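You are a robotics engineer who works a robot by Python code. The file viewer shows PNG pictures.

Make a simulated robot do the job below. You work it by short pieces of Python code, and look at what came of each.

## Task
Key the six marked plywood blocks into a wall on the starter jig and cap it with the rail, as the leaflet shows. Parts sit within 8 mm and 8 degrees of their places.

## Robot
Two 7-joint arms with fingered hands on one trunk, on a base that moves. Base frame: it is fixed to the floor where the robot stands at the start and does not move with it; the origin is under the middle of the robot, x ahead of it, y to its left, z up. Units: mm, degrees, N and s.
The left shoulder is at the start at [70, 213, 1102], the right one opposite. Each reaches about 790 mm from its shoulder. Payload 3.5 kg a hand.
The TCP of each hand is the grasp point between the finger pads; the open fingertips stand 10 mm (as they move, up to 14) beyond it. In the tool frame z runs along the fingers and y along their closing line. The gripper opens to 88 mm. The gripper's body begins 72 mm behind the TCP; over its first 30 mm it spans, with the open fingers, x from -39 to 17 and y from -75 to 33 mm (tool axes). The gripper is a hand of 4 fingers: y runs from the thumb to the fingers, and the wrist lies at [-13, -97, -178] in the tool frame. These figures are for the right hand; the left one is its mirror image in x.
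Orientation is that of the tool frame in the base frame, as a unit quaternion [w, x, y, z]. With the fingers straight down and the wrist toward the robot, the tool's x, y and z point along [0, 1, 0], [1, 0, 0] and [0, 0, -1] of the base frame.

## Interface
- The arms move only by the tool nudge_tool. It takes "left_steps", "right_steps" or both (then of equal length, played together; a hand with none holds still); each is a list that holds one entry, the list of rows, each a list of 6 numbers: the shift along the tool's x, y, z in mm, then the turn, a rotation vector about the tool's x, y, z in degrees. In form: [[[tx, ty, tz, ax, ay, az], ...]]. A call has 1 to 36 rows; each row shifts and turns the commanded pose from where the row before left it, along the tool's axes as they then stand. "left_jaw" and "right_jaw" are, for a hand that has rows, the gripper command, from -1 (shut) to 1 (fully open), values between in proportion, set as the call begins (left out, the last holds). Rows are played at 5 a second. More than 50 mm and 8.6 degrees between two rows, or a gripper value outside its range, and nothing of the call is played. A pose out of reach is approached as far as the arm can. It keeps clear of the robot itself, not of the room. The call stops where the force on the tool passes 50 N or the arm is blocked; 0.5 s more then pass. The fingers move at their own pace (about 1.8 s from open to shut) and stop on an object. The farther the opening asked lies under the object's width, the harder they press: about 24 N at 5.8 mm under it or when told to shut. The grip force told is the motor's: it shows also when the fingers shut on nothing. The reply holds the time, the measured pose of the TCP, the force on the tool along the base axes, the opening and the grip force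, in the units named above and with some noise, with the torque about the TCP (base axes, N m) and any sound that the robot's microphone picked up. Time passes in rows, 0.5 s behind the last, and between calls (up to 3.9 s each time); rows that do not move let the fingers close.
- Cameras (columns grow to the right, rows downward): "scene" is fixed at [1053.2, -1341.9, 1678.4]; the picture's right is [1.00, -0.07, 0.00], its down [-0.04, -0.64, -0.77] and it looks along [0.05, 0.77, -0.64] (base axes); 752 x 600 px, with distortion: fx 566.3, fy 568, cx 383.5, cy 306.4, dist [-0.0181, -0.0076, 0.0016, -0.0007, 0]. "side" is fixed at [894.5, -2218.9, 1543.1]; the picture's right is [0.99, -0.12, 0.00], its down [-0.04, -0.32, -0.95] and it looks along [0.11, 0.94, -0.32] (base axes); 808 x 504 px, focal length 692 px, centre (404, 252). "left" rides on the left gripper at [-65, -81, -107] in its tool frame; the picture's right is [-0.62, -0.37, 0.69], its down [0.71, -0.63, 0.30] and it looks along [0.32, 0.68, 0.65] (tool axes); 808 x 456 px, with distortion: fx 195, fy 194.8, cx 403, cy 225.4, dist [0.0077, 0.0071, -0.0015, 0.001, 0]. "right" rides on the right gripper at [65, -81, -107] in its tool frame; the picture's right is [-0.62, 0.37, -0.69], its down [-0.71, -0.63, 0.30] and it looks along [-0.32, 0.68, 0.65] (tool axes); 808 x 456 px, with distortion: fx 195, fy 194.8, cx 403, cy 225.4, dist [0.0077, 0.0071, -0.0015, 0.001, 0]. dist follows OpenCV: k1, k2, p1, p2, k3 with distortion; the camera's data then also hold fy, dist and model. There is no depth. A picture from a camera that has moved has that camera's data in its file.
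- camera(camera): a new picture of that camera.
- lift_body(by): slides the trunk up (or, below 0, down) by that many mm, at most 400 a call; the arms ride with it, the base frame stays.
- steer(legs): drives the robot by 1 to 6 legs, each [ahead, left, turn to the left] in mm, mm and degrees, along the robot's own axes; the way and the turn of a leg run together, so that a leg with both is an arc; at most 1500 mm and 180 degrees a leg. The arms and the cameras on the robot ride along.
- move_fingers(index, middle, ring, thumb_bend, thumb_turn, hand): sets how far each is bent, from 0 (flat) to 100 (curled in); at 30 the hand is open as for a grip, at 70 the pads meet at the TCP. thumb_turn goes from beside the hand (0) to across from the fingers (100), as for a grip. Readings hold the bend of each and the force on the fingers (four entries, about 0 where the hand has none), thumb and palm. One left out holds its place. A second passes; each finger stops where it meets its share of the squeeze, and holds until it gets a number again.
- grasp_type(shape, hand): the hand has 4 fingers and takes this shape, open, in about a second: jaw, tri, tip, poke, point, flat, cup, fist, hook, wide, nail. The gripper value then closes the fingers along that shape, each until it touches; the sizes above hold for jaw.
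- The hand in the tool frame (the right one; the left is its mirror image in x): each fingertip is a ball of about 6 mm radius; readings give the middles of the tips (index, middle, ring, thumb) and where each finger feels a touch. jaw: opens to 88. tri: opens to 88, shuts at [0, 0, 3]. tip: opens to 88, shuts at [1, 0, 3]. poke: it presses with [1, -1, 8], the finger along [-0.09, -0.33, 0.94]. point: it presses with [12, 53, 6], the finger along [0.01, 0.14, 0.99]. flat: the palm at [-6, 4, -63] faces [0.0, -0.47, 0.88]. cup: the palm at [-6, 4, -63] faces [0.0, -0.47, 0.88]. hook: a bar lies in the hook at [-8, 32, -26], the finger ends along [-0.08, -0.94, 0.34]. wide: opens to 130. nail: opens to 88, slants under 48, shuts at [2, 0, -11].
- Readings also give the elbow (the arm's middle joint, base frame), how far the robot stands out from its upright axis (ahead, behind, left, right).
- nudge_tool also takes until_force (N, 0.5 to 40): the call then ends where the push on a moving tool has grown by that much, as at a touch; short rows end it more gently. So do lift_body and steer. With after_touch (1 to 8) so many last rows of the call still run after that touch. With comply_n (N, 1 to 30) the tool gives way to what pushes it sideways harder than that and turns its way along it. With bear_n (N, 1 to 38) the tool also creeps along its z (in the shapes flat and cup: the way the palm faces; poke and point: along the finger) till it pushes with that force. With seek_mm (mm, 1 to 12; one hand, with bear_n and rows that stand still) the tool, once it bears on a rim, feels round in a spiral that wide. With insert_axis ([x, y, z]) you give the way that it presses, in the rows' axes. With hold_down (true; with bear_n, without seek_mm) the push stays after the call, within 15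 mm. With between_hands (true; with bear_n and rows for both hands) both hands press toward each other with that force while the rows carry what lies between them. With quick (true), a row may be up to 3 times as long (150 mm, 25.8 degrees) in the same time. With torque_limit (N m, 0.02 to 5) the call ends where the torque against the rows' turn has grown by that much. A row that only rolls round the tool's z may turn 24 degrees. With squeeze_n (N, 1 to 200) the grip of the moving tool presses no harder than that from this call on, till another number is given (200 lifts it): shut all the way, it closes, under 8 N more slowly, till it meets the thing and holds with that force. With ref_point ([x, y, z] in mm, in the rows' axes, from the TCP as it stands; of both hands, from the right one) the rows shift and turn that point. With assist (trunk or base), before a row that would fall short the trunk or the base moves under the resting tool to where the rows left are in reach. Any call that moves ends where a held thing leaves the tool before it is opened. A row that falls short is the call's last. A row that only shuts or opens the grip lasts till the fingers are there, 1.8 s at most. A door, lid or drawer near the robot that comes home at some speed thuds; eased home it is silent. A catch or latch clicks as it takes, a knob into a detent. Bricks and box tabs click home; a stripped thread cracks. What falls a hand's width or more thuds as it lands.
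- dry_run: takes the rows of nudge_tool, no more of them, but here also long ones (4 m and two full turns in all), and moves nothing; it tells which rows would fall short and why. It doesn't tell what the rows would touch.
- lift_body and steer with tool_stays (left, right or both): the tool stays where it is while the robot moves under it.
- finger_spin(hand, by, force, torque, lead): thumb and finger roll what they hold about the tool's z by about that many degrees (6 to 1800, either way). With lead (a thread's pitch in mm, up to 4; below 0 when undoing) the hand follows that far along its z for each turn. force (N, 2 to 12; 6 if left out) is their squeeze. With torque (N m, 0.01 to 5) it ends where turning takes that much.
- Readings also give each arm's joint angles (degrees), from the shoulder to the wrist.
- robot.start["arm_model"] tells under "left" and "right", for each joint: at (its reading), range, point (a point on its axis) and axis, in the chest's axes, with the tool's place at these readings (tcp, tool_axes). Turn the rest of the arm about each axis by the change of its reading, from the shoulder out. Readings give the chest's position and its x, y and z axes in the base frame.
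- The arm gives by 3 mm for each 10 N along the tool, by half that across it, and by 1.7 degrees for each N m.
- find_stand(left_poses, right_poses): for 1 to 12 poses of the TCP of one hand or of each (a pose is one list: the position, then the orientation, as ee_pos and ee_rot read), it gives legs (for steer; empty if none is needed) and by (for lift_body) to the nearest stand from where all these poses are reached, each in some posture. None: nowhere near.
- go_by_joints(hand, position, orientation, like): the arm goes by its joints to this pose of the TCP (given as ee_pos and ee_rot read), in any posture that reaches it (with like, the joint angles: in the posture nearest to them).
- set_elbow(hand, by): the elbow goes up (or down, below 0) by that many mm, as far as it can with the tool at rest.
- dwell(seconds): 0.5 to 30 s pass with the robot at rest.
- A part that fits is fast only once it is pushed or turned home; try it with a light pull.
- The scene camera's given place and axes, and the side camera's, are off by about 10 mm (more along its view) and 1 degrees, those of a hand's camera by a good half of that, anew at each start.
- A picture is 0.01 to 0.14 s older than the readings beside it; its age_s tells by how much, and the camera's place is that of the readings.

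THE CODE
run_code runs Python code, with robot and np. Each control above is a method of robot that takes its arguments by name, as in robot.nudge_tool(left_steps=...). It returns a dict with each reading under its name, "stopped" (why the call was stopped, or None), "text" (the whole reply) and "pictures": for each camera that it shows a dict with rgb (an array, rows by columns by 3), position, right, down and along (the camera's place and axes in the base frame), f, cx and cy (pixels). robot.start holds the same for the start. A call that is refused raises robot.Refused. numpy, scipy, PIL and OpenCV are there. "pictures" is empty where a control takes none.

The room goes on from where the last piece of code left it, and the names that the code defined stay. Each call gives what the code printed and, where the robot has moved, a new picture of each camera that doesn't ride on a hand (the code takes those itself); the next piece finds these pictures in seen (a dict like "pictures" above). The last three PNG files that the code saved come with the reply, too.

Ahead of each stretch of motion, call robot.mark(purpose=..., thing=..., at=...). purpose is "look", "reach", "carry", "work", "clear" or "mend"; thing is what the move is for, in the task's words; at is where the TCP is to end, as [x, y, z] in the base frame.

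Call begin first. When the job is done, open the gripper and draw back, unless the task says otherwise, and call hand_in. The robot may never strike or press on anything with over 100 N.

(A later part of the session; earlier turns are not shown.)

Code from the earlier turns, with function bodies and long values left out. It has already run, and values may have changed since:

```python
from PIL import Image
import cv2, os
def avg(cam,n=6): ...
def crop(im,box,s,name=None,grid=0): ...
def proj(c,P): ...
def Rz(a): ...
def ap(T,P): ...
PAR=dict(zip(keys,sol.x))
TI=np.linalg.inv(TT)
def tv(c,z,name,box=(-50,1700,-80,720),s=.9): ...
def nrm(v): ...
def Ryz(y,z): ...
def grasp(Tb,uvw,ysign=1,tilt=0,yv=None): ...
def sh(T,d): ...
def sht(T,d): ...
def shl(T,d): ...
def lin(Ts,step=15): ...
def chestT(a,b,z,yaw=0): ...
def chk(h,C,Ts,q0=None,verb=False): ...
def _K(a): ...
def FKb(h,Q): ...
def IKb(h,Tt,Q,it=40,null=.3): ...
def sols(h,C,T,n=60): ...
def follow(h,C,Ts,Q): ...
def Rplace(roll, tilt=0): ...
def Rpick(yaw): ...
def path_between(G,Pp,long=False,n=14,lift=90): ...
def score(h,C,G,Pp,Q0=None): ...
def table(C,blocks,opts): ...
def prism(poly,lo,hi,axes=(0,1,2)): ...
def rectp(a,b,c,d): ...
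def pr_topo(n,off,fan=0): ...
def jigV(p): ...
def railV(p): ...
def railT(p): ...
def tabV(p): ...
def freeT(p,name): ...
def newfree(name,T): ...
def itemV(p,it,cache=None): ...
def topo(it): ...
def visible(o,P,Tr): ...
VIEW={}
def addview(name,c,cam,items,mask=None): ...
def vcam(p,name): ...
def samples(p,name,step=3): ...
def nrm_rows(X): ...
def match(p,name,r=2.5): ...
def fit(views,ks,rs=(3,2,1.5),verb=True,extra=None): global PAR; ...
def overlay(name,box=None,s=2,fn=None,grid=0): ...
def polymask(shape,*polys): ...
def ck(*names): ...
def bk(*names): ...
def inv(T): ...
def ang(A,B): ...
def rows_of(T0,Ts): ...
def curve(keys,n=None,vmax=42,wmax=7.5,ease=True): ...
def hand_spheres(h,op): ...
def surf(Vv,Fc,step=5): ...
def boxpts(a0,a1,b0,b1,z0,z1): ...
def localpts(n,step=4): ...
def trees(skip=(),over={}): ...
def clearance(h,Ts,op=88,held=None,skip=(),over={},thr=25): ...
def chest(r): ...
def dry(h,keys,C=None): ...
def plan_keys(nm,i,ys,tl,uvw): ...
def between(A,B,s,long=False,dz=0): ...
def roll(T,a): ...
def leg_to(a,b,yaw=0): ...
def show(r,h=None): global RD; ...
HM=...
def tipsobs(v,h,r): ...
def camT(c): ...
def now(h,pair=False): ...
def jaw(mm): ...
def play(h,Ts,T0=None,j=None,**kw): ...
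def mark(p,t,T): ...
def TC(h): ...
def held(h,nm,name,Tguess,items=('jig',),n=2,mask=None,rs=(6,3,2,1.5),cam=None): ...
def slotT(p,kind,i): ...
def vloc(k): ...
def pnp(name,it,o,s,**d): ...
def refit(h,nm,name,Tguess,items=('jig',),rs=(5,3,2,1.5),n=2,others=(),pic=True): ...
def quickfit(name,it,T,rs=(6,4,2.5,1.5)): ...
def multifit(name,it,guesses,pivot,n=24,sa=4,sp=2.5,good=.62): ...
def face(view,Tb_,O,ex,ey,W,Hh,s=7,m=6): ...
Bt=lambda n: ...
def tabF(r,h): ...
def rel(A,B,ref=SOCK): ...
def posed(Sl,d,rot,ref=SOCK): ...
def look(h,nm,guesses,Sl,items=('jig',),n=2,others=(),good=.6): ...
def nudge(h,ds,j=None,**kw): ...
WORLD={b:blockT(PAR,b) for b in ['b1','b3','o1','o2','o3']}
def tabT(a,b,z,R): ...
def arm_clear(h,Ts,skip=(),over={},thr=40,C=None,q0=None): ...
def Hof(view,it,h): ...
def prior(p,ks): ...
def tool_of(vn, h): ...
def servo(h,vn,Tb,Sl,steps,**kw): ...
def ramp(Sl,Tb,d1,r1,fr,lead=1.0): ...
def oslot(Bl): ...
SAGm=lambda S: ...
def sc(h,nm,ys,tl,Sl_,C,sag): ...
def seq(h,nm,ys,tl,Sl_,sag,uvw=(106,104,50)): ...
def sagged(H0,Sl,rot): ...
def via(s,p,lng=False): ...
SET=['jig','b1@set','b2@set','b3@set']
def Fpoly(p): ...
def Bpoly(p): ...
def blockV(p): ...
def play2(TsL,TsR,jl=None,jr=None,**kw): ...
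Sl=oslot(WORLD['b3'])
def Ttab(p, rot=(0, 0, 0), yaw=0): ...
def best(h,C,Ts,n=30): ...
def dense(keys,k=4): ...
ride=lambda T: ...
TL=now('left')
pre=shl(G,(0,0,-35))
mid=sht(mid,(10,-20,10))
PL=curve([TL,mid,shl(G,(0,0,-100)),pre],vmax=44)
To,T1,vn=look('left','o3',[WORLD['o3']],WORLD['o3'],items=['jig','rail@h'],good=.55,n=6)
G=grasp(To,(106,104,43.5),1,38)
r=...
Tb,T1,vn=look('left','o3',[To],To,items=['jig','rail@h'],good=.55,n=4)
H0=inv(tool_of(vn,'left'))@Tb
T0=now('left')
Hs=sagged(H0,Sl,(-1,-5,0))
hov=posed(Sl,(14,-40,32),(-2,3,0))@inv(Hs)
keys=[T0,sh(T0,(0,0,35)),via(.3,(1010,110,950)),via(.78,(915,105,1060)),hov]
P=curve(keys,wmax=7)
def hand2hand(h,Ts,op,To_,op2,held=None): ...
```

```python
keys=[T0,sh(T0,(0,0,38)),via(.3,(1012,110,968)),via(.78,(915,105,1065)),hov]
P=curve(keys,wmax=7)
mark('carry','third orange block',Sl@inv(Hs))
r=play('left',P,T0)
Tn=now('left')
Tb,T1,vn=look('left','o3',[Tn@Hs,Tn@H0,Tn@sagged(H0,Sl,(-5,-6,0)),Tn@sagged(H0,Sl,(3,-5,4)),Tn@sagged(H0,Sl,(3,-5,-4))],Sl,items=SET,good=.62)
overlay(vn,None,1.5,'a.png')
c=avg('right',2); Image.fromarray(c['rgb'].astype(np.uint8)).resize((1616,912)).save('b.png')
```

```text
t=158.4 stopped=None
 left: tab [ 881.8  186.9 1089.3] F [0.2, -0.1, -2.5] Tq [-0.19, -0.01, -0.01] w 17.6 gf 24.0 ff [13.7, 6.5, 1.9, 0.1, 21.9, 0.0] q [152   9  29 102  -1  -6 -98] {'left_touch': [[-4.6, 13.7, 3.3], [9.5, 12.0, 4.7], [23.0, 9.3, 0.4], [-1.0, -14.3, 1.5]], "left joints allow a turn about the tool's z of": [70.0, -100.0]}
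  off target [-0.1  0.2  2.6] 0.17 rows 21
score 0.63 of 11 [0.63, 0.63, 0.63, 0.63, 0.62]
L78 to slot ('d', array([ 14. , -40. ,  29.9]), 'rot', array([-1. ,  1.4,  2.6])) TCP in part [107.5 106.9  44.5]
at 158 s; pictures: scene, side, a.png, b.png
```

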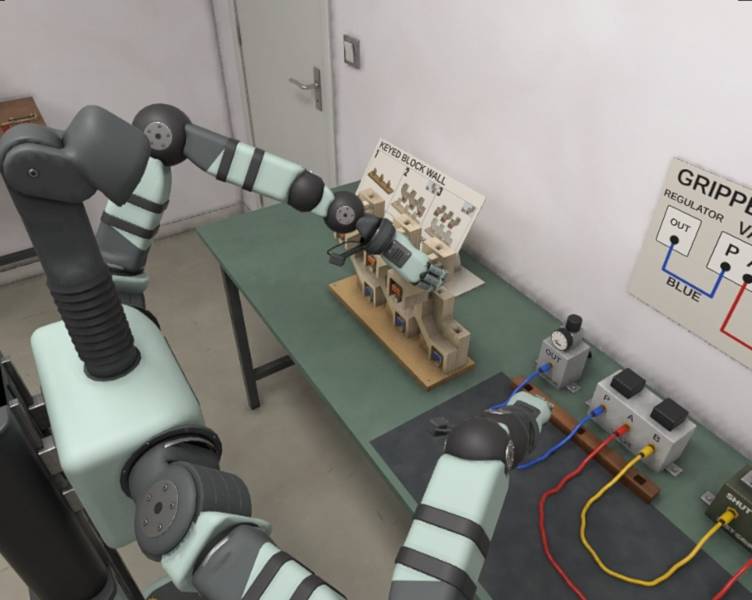

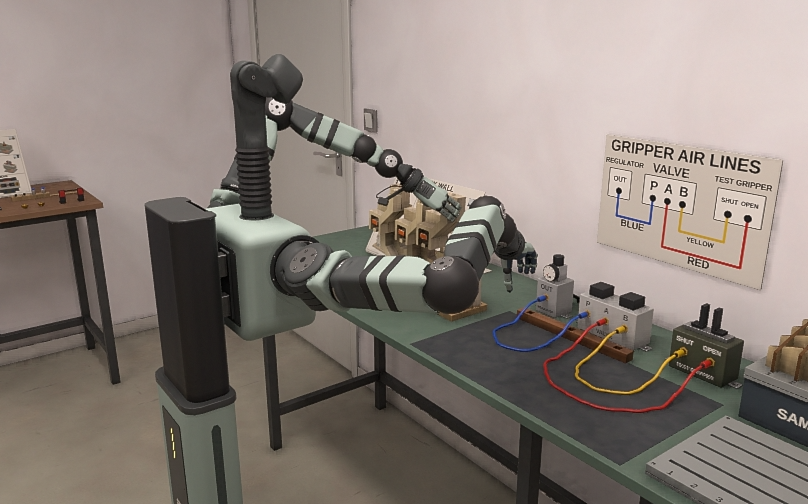

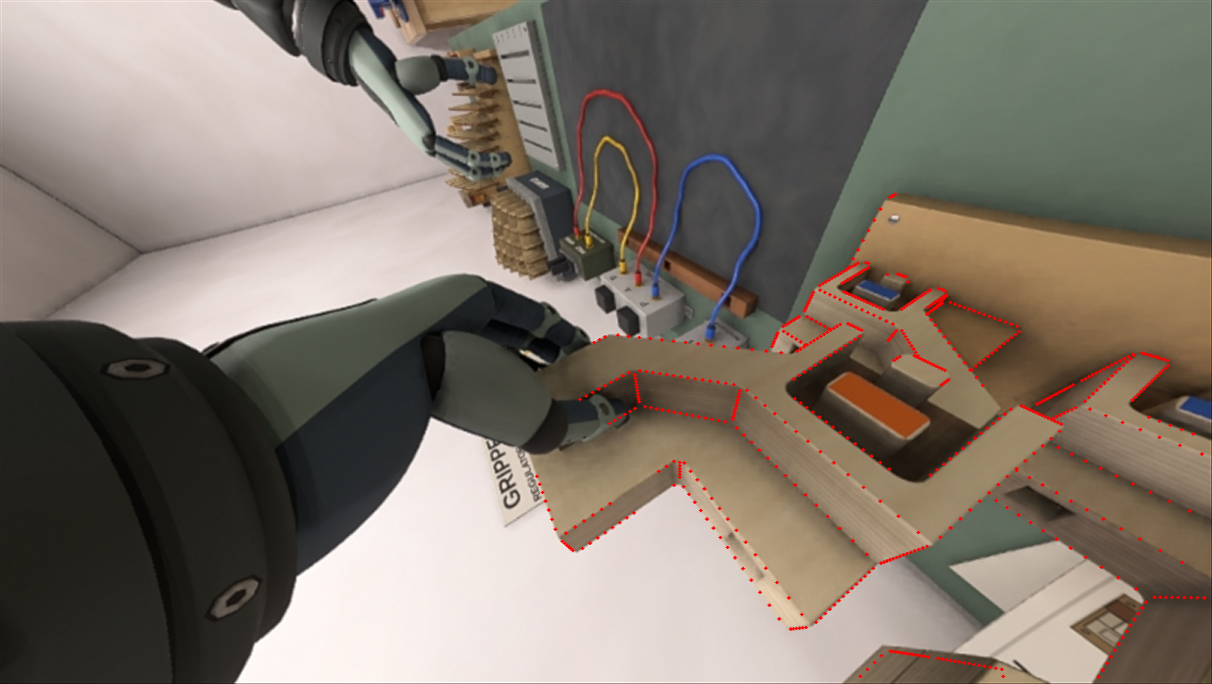

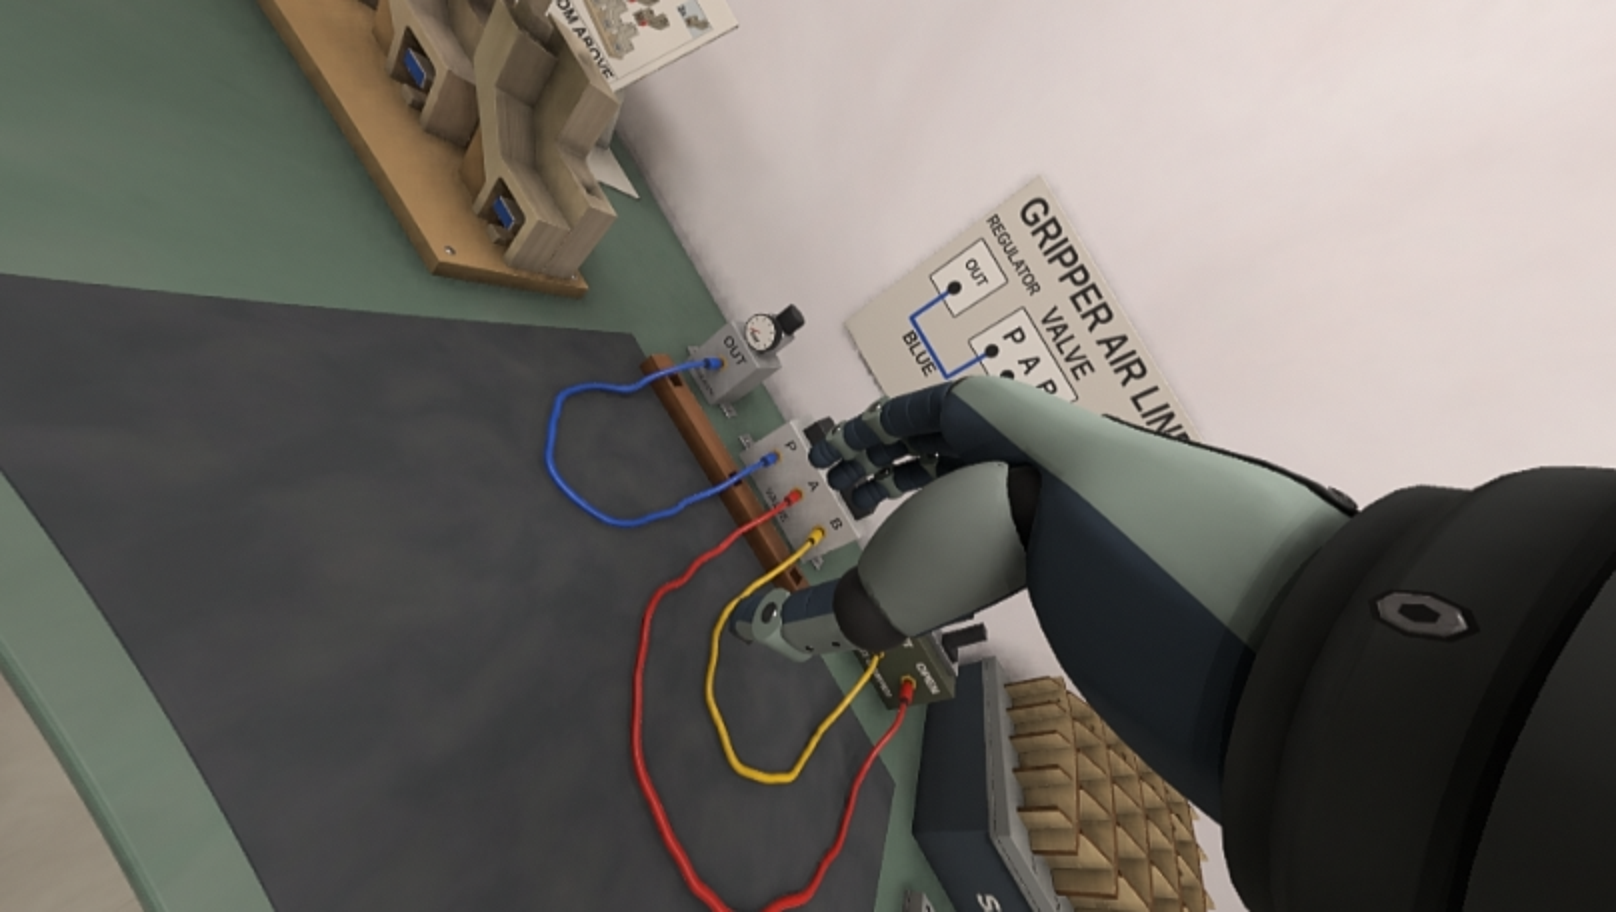

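```python
st=ramp(Sl,Tb,(2.2,-2,18.3),(-2.2,3,0),[.15,.4,.65,.85,.96,1],1.1)
H=inv(tool_of(vn,'left'))@Tb
clearance('left',[posed(Sl,d,ro)@inv(H) for d,ro in st],20,held=('o3',H),thr=20)
r,H=servo('left',vn,Tb,Sl,st)
Tb,T1,vn=look('left','o3',[now('left')@H,posed(Sl,*st[-1])],Sl,items=SET,good=.6,n=4)
overlay(vn,(380,100,808,456),3,'a.png')
```

```text
('held', 'b3') 0:18 1:11 2:8 3:6 4:4 5:3
   ('held', 'o2') 3:18 4:18 5:18
t=159.8 stopped=None
 left: tab [ 872.4  223.6 1076.5] F [0.5, 0.1, -2.9] Tq [-0.19, -0.04, 0.0] w 17.2 gf 23.5 ff [14.3, 6.3, 2.7, 0.0, 23.4, 0.0] q [ 146    8   27   92   -4  -12 -102] {'left_touch': [[-5.9, 13.4, 4.4], [8.9, 12.6, 4.2], [22.1, 9.9, 0.4], [-0.6, -15.7, 2.0]], "left joints allow a turn about the tool's z of": [60.0, -100.0]}
  F,T table (array([ 0.2,  0.5, -2.9]), array([ -60.4, -184.5,    0. ]))
score 0.66 of 2 [0.66, 0.66]
L79 to slot ('d', array([ 1.5, -0.6, 20.3]), 'rot', array([-1.9,  4. ,  0.2])) TCP in part [106.8 106.9  44.3]
at 160 s; pictures: scene, side, a.png
```

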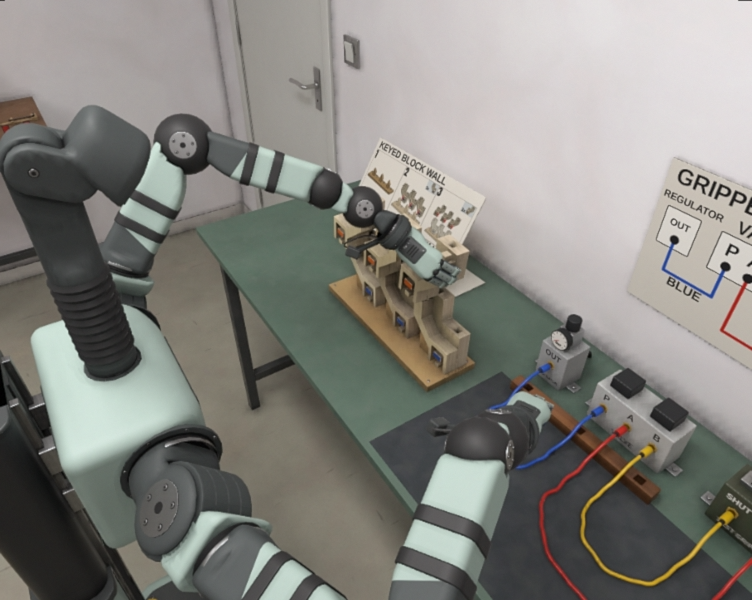

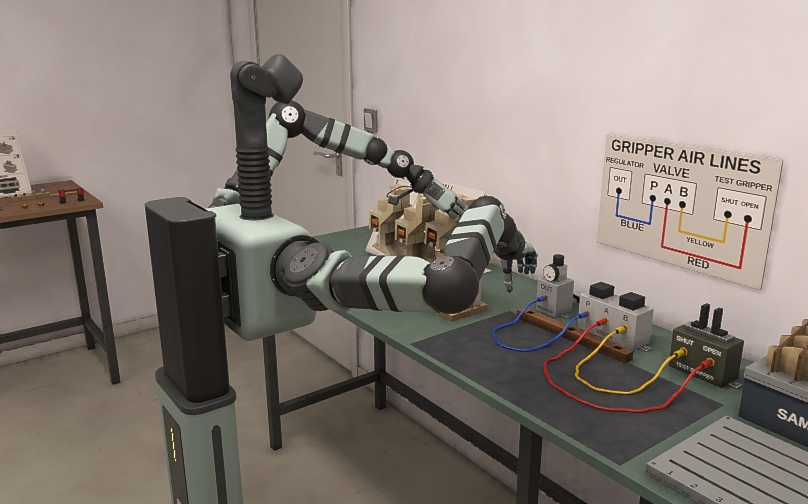

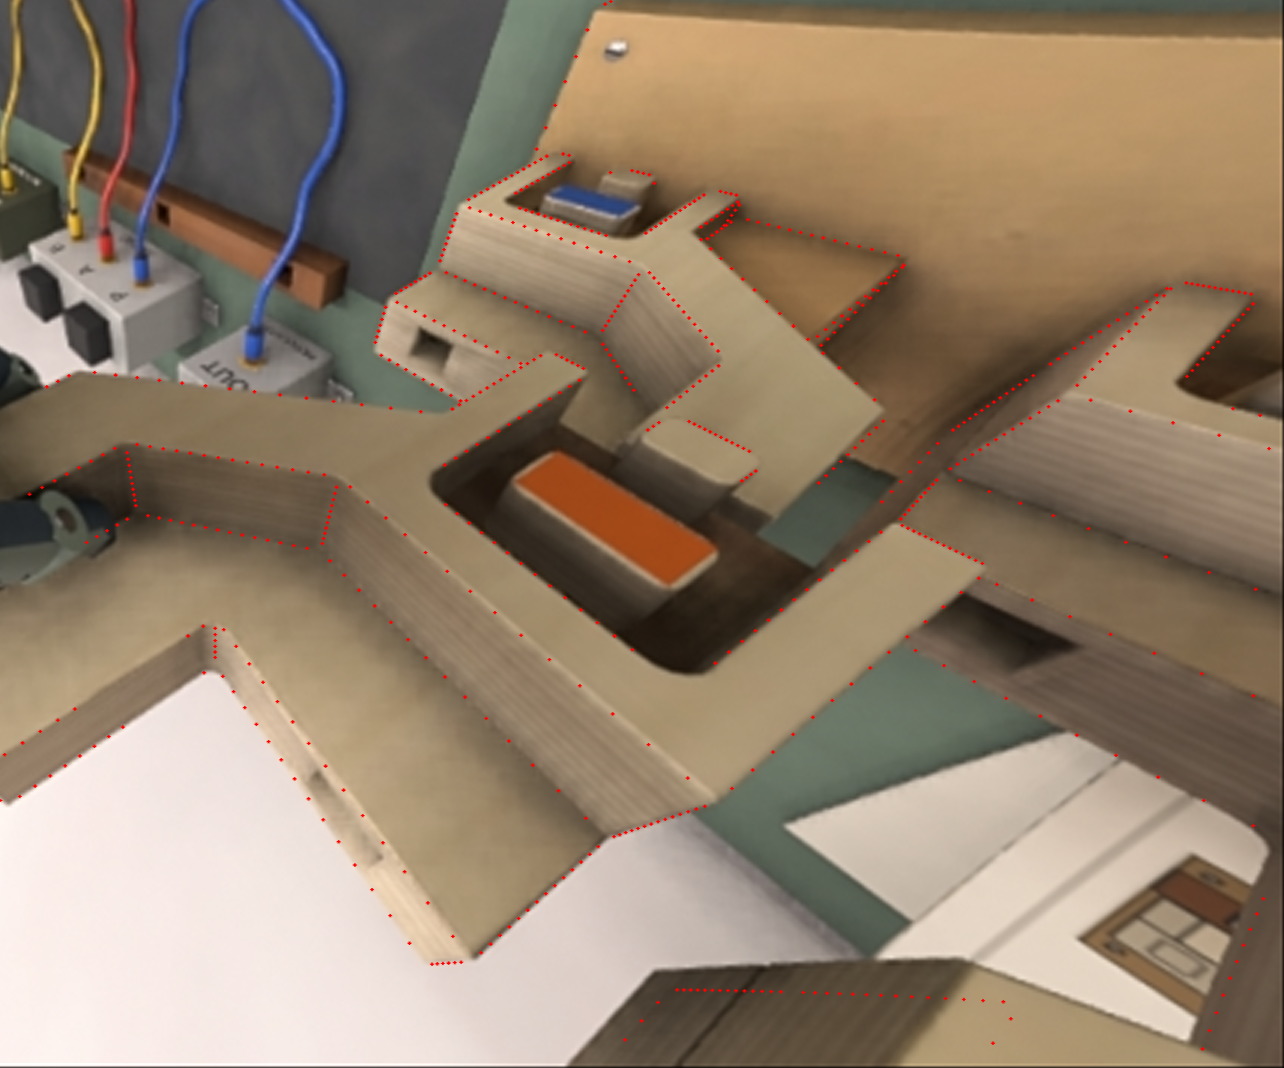

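```python
vn_o3=vn; Tb_o3=Tb.copy()
def chk(tag,cams,free,fixed,n=4,rs=(4,3,2,1.5),show_=True):
    vs=[];kk=[]
    for f in free: newfree(f+'@'+tag,WORLD[f]); kk+=ck(f+'@'+tag+'.')
    for cam,mask in cams:
        nn=tag+cam[:2]; addview(nn,avg(cam,n),{'left':'L0','right':'R0','scene':'S0','side':'D0'}[cam],[f+'@'+tag for f in free]+list(fixed),mask); vs.append(nn)
        if cam in('left','right'): kk+=ck(nn+':')
    fit(vs,kk,rs=rs,verb=False); out={f:freeT(PAR,f+'@'+tag) for f in free}
    for f in free:
        if f[0]=='o': print(f,rel(oslot(WORLD['b'+f[1]]),out[f]),'pin',ap(TI,ap(out[f],[106.2,142,44])))
    return out
mS=polymask((600,752),[(150,110),(200,115),(330,170),(400,215),(465,265),(455,290),(410,275),(375,250),(345,262),(340,225),(190,175)])
o=chk('c1',[('left',HM['left']),('scene',mS)],['o1','o2'],['jig','b1@set','b2@set','b3@set','o3@'+vn])
overlay('c1sc',(310,170,490,400),5,'a.png'); overlay('c1le',(380,100,808,456),3,'b.png')
```

```text
o1 ('d', array([-9.9,  5.1, 15.8]), 'rot', array([ 5.5, 10.6,  1.2])) pin [ 608.4  217.5 1093.2]
o2 ('d', array([-0.3,  0.6,  2.3]), 'rot', array([ 2.9,  3.5, -1.2])) pin [ 735.1  214.2 1093.1]
at 160 s; pictures: a.png, b.png
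```

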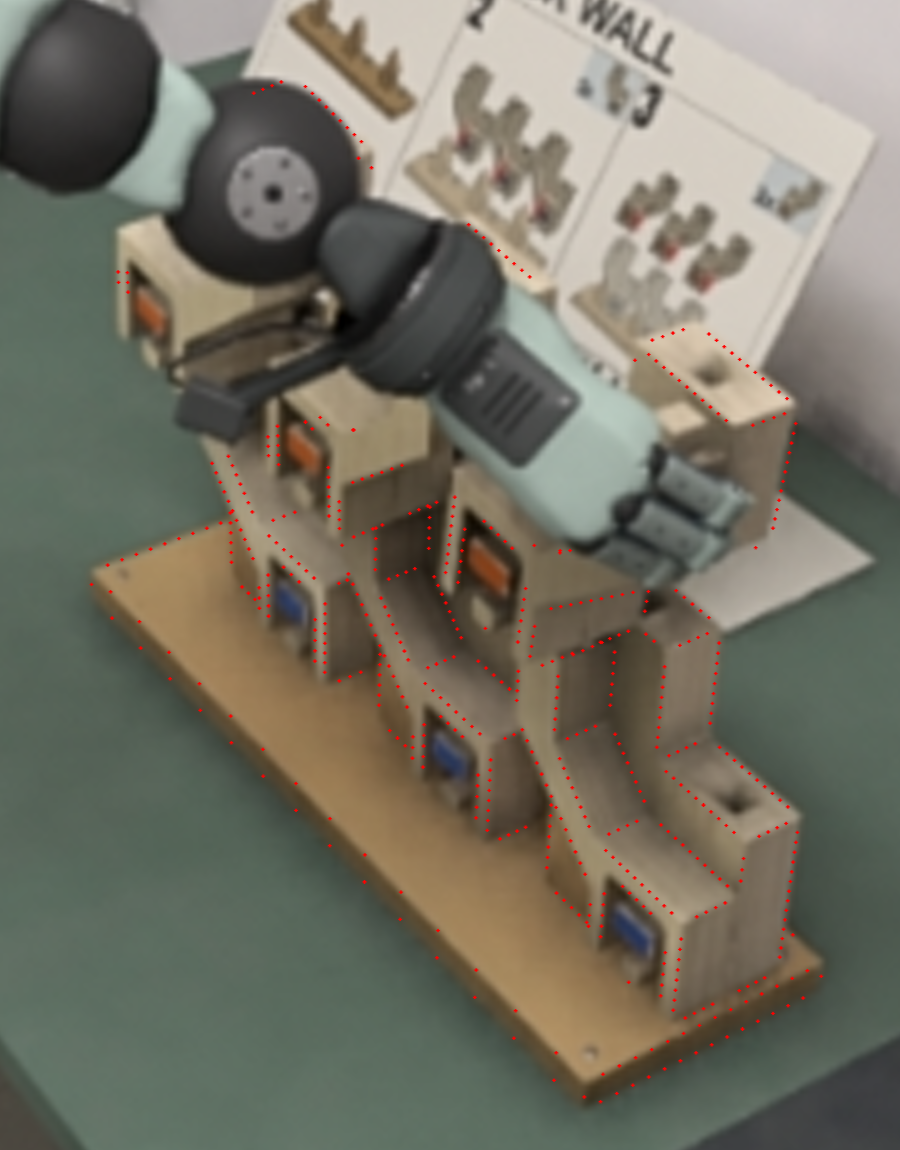

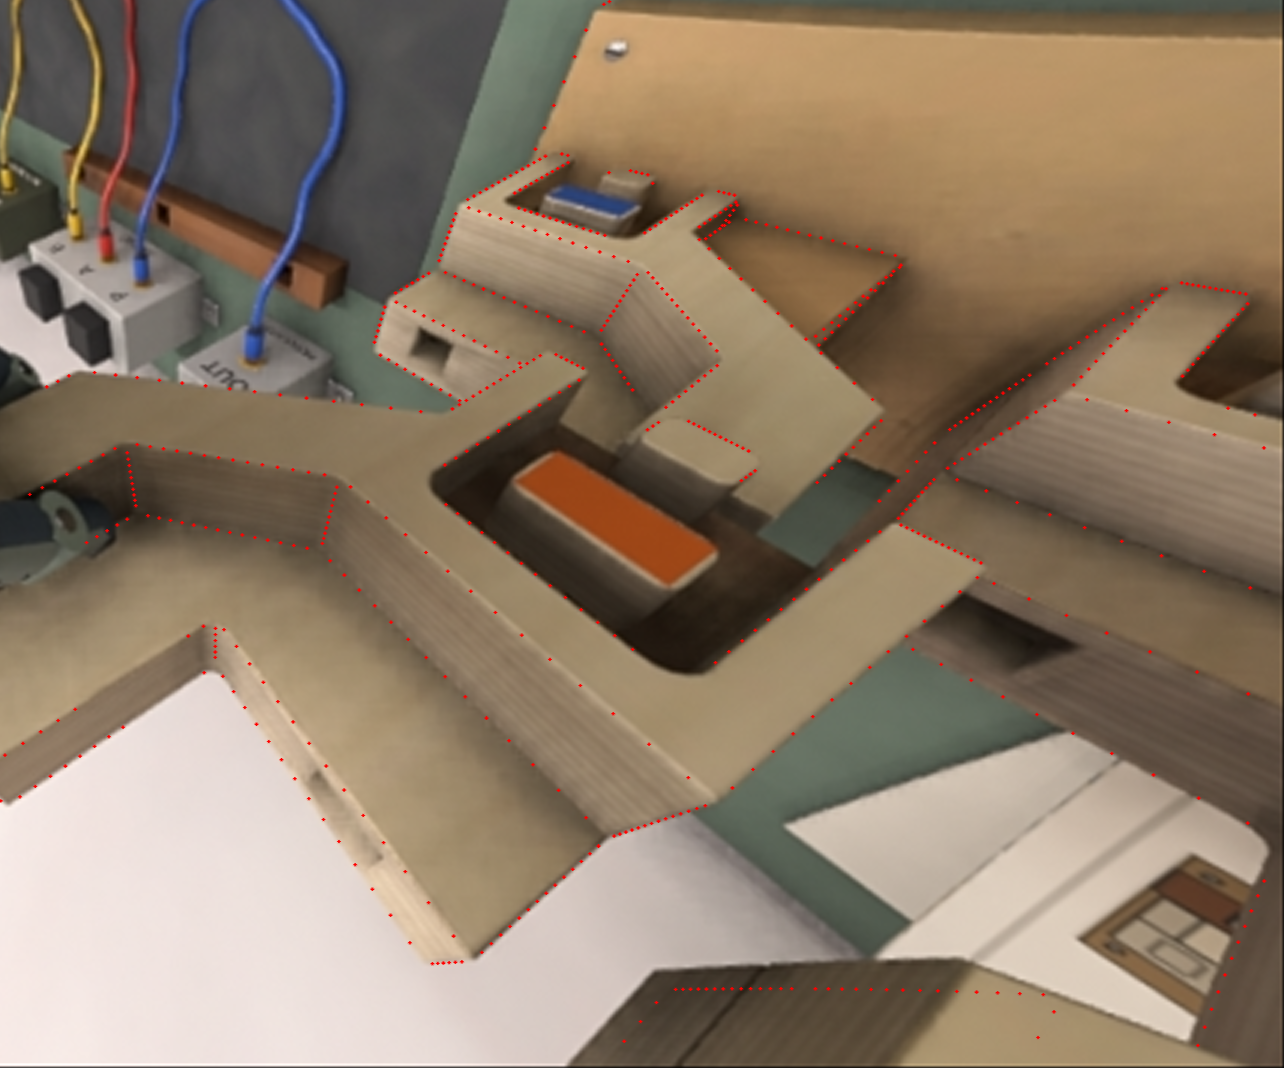

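```python
c=vcam(PAR,vn_o3); S2=oslot(WORLD['b2']); _,d,_,ro=rel(S2,WORLD['o2']); print(d,ro)
I=crop(VIEW[vn_o3]['c'],(540,380,808,456),5)
pts=np.array([[119.6,149,0],[119.6,86.3,0],[119.6,86.3,28.8],[119.6,86.3,58.5],[59.8,30.7,58.5]])
for dr,col in(((0,0,0),(255,0,0)),((0,1,0),(0,255,0)),((0,2,0),(0,0,255))):
    T=posed(S2,d+[0,0,.24*dr[1]],ro+dr); uv=proj(c,ap(T,pts)); print(dr,uv.round(1).tolist())
    cv2.polylines(I,[np.int32((uv-[540,380])*5)],False,col,1,cv2.LINE_AA)
Image.fromarray(I).save('a.png')
print(ap(TI,c['position']) if 'position' in c else c.keys())
```

```text
[-1.3 -0.7  1. ] [ 0.2  3.6 -0.5]
(0, 0, 0) [[513.4, 537.4], [602.9, 429.7], [644.3, 430.5], [720.8, 434.2], [6194.1, 2646.6]]
(0, 1, 0) [[509.8, 522.9], [600.7, 423.9], [640.6, 423.1], [713.3, 423.5], [5890.7, 2506.0]]
(0, 2, 0) [[506.7, 509.5], [598.8, 418.2], [637.3, 416.0], [706.5, 413.7], [5612.3, 2377.1]]
[ 784.   107.5 1104.8]
at 160 s; pictures: a.png
```

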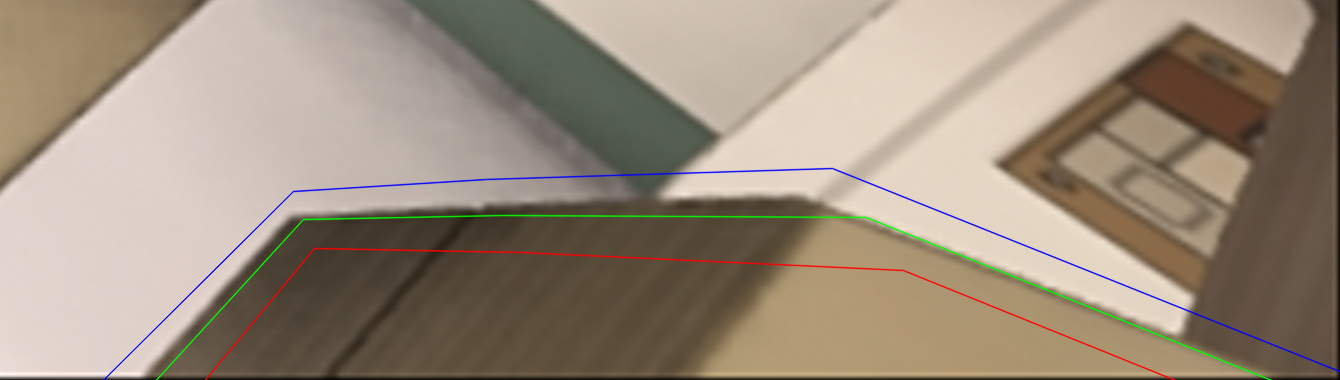

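```python
vn=vn_o3; Tb=Tb_o3; ro=(-2,3.4,0)
r,H=servo('left',vn,Tb,Sl,[((1.5,-1.5,19),ro),((1.5,-2.1,17),ro),((1.5,-2.1,15.3),ro),((1.5,-2.1,15.3),ro)])
SETb=['jig','b2@set','b3@set']
Tb,T1,vn=look('left','o3',[now('left')@H,Tb],Sl,items=SETb,good=.6,n=4)
Tb2,T1,vn2=look('left','o3',[Tb],Sl,items=['b3@set'],good=.6,n=4)
```

```text
t=160.8 stopped=None
 left: tab [ 871.6  222.8 1072.5] F [-0.5, 0.0, -2.6] Tq [-0.18, -0.03, -0.02] w 17.2 gf 23.9 ff [14.2, 6.7, 2.9, 0.0, 23.7, 0.1] q [ 146    9   27   93   -5  -11 -103] {'left_touch': [[-4.7, 12.6, 3.5], [9.5, 12.2, 4.0], [23.4, 10.1, -0.2], [-1.6, -15.1, 3.0]], "left joints allow a turn about the tool's z of": [70.0, -100.0]}
  F,T table (array([-0.3, -0.4, -2.6]), array([ -64. , -170.9,  -20. ]))
score 0.66 of 2 [0.66, 0.66]
L80 to slot ('d', array([ 1.4, -2.1, 14.9]), 'rot', array([-2.3,  3.2, -0.5])) TCP in part [107.1 106.6  45.3]
score 0.66 of 1 [0.66]
L81 to slot ('d', array([ 1.2, -2.8, 16.3]), 'rot', array([-2.3,  3.4, -0.5])) TCP in part [107.1 105.5  44.6]
at 161 s; pictures: scene, side
```

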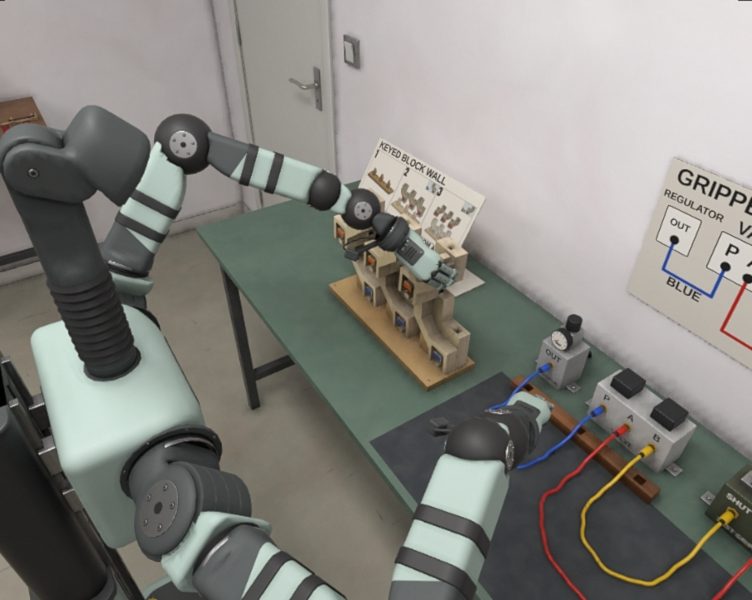

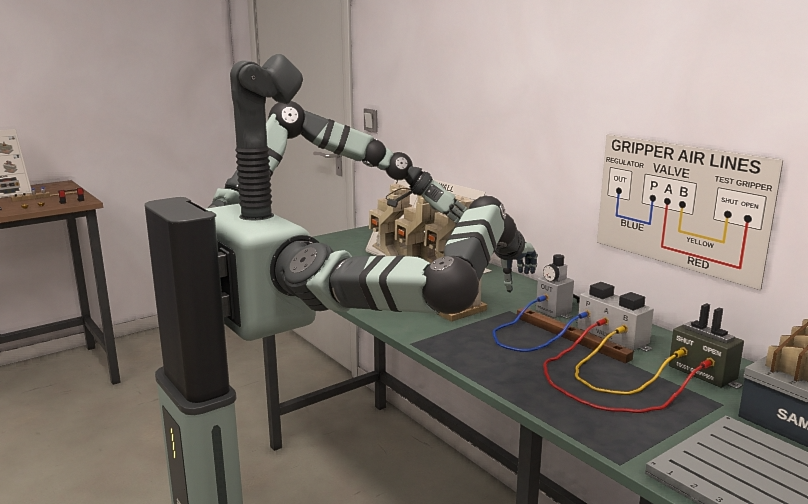

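```python
ro=(-2.3,3.2,-.2)
r,H=servo('left',vn,Tb,Sl,[((1.4,-1.1,14.5),ro),((1.1,0,14.1),ro),((.5,.1,13.2),ro),((0,-.1,12),ro),((-.2,-.3,10.2),ro),((-.2,-.3,10.2),ro)],until_force=5)
Tb,T1,vn=look('left','o3',[now('left')@H,Tb],Sl,items=SETb,good=.62,n=4)
```

```text
t=162.2 stopped=None
 left: tab [ 869.3  225.1 1067.8] F [0.1, 0.1, -2.6] Tq [-0.15, -0.09, 0.01] w 17.3 gf 24.1 ff [13.5, 7.6, 3.3, 0.0, 24.2, 0.0] q [ 145    9   26   93   -5  -10 -103] {'left_touch': [[-5.8, 13.3, 3.2], [8.1, 12.1, 3.7], [24.0, 10.9, 0.3], [-0.5, -15.4, 2.0]], "left joints allow a turn about the tool's z of": [70.0, -100.0]}
  F,T table (array([-0. ,  0.1, -2.6]), array([   2.9, -174.9,   10. ]))
score 0.68 of 5 [0.68, 0.48, 0.44, 0.39, 0.17]
L82 to slot ('d', array([-4.2,  1.3, 14. ]), 'rot', array([-2.8,  5.8, -2.2])) TCP in part [106.8 105.   44.5]
at 162 s; pictures: scene, side
```

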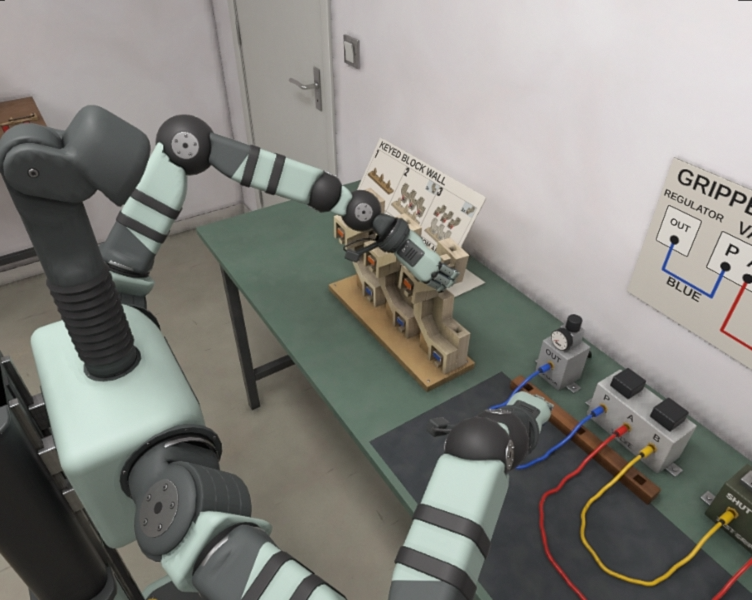

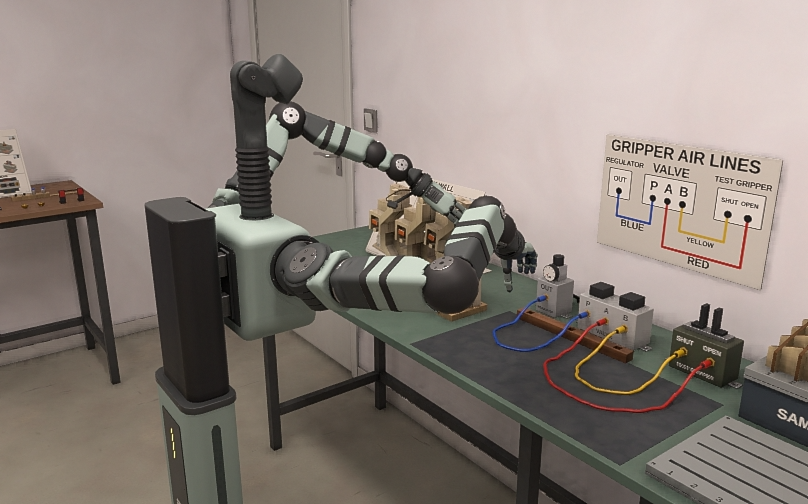

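```python
mark('mend','third orange block',Sl@inv(H))
T0=tool_of(vn,'left'); Hn=inv(T0)@Tb; Hm=between(H,Hn,.3)
print(rel(Sl,T0@Hm))
ro=(-2.3,3.2,.5)
_,d0,_,r0=rel(Sl,T0@Hm)
steps=[(d0+[0,-.3,3],r0),((1,-1.5,16),(r0+ro)/2),((2.6,-2,16),ro),((2.6,-2,15.5),ro)]
r,H=servo('left',vn,T0@Hm,Sl,steps)
Tb,T1,vn=look('left','o3',[now('left')@H,Tb],Sl,items=SETb,good=.62,n=4)
Tb2,T1,vn2=look('left','o3',[Tb],Sl,items=['b3@set'],good=.6,n=4)
```

```text
('d', array([-2. , -0.3, 11.9]), 'rot', array([-2.3,  4.2, -0.6]))
t=163.3 stopped=None
 left: tab [ 873.3  225.8 1071.8] F [-0.4, 1.2, -3.3] Tq [-0.14, -0.04, 0.0] w 17.2 gf 24.3 ff [13.8, 7.5, 2.6, 0.0, 23.6, 0.0] q [ 145    9   27   93   -4  -10 -102] {'left_touch': [[-7.3, 13.5, 4.1], [8.6, 12.3, 4.1], [23.5, 11.3, -0.4], [-0.3, -14.7, 2.4]], "left joints allow a turn about the tool's z of": [70.0, -100.0]}
  F,T table (array([-1.2,  0.3, -3.3]), array([ -35.4, -141.2,    0. ]))
score 0.66 of 12 [0.66, 0.66, 0.3, 0.25, 0.24]
L83 to slot ('d', array([ 1.3, -1.3, 15.6]), 'rot', array([-4.3,  5.1, -1.9])) TCP in part [107.1 106.1  45.2]
score 0.65 of 1 [0.65]
L84 to slot ('d', array([ 1. , -1.7, 16.5]), 'rot', array([-4.3,  5.2, -2. ])) TCP in part [107.2 105.4  44.7]
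at 163 s; pictures: scene, side
```

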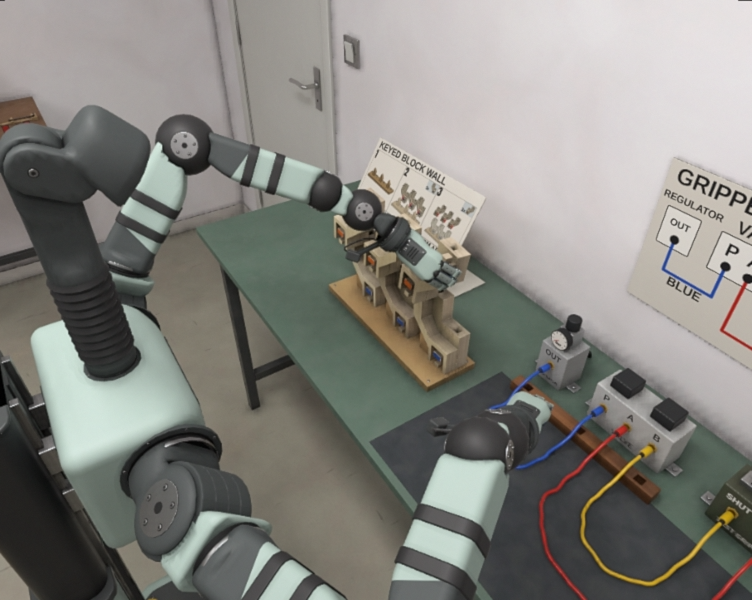

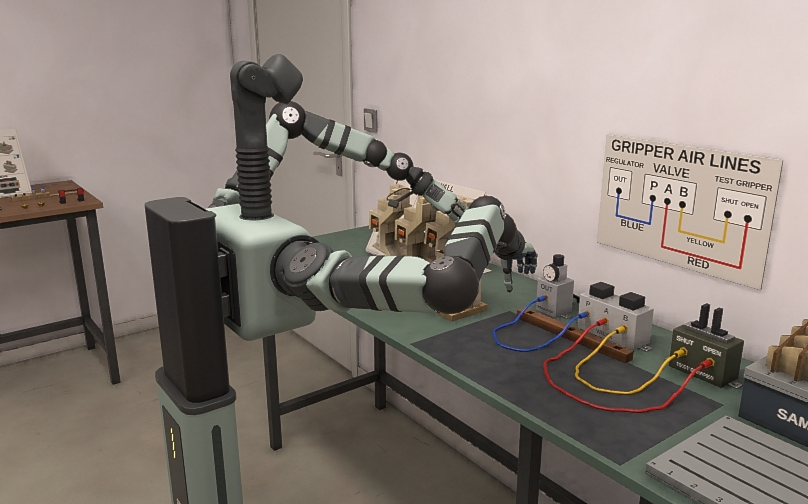

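```python
ro=(-3.6,4.3,-.6)
r,H=servo('left',vn,Tb,Sl,[((2.1,-.8,15.4),(-4,4.7,-1.2)),((2.3,-.5,14.4),ro),((2.1,-.4,13.3),ro),((1.9,-.4,12.4),ro),((1.9,-.4,12.4),ro)],until_force=5)
Tb,T1,vn=look('left','o3',[now('left')@H,Tb],Sl,items=SETb,good=.62,n=4)
```

```text
t=164.6 stopped=None
 left: tab [ 872.5  226.8 1070.5] F [-0.2, -0.7, -3.5] Tq [-0.16, -0.03, 0.01] w 17.3 gf 24.3 ff [13.9, 7.1, 2.0, 0.0, 22.7, 0.0] q [ 145   10   29   94   -2   -8 -102] {'left_touch': [[-7.1, 13.5, 4.3], [8.2, 11.5, 4.0], [23.9, 11.3, 0.0], [-0.1, -14.8, 2.3]], "left joints allow a turn about the tool's z of": [70.0, -90.0]}
  F,T table (array([ 0.5, -0.5, -3.5]), array([ -54. , -153.6,   10. ]))
score 0.66 of 2 [0.66, 0.66]
L85 to slot ('d', array([ 2.2, -3.8, 15.3]), 'rot', array([-3.6,  4.1,  0.5])) TCP in part [107.  106.   44.3]
at 165 s; pictures: scene, side
```

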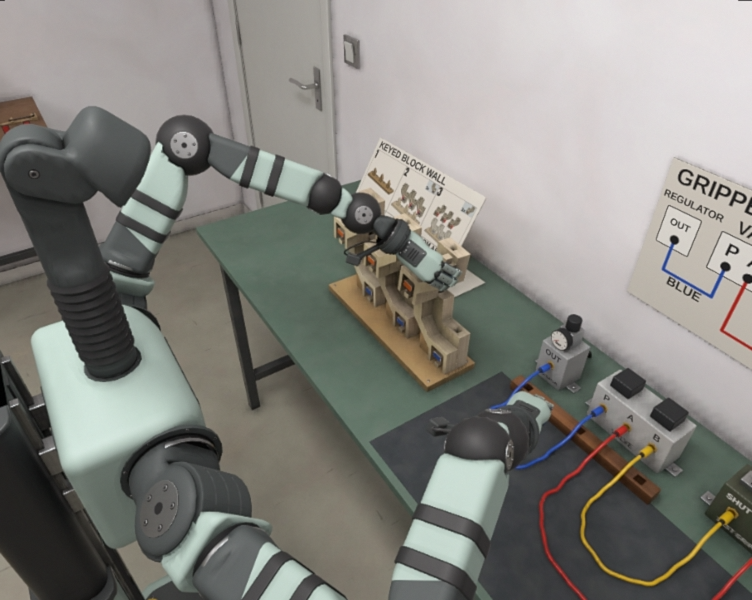

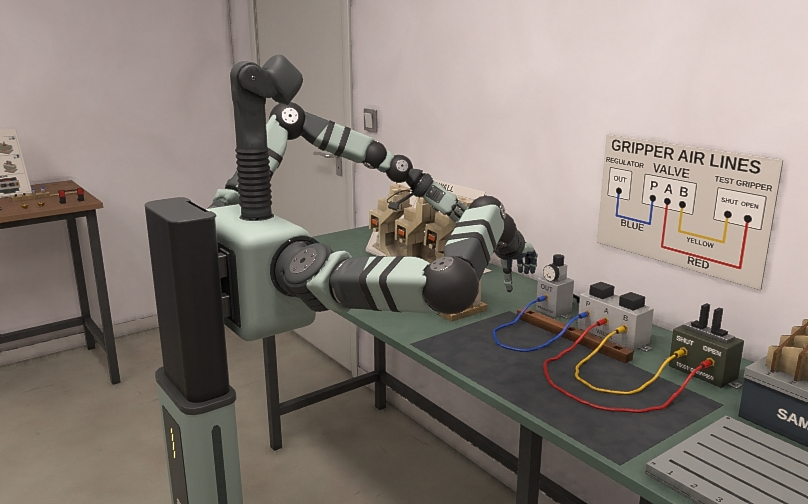

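```python
mS=polymask((600,752),[(150,110),(200,115),(330,170),(400,212),(425,232),(440,250),(462,266),(460,284),(440,290),(415,280),(395,258),(375,250),(345,262),(340,225),(190,175)])
it='o3@'+vn; newfree('b3@t',WORLD['b3'])
VIEW[vn]['items']=[it,'jig','b2@set','b3@t']
addview('t1sc',avg('scene',10),'S0',[it,'jig','b1@set','b2@set','b3@t','o2@set'],mS)
addview('t1ri',avg('right',6),'R0',[it,'jig','b2@set','b3@t'],HM['right'])
fit([vn,'t1sc','t1ri'],ck(it+'.',vn+':','t1ri:','b3@t.'),rs=(2,1.5,1.5))
B3=freeT(PAR,'b3@t'); print(rel(Sl,oslot(B3))); print(rel(oslot(B3),freeT(PAR,it)))
print([round(PAR[vn+':'+k],2) for k in 'xyzabc'])
overlay('t1sc',(380,240,480,390),8,'a.png'); overlay('t1ri',(160,0,340,150),6,'b.png'); overlay(vn,(480,100,740,340),5,'c.png')
```

```text
n 1287 rms 0.54 o3@L85.x=-0.5±0.3, o3@L85.y=2.3±0.5, o3@L85.z=-0.8±0.4, o3@L85.a=0.1±0.2, o3@L85.b=-0.0±0.2, o3@L85.c=0.2±0.2, b3@t.x=-0.3±0.2, b3@t.y=-0.4±0.3, b3@t.z=0.4±0.4, b3@t.a=-0.7±0.2, b3@t.b=0.1±0.2, b3@t.c=0.2±0.2
('d', array([-0.4, -0. ,  0. ]), 'rot', array([-0.5, -0.5,  0.2]))
('d', array([ 1.2, -3.8, 15.8]), 'rot', array([-3.1,  4.7,  0.4]))
[np.float64(1.85), np.float64(1.07), np.float64(-0.57), np.float64(0.18), np.float64(-0.03), np.float64(-0.0)]
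at 165 s; pictures: a.png, b.png, c.png
```

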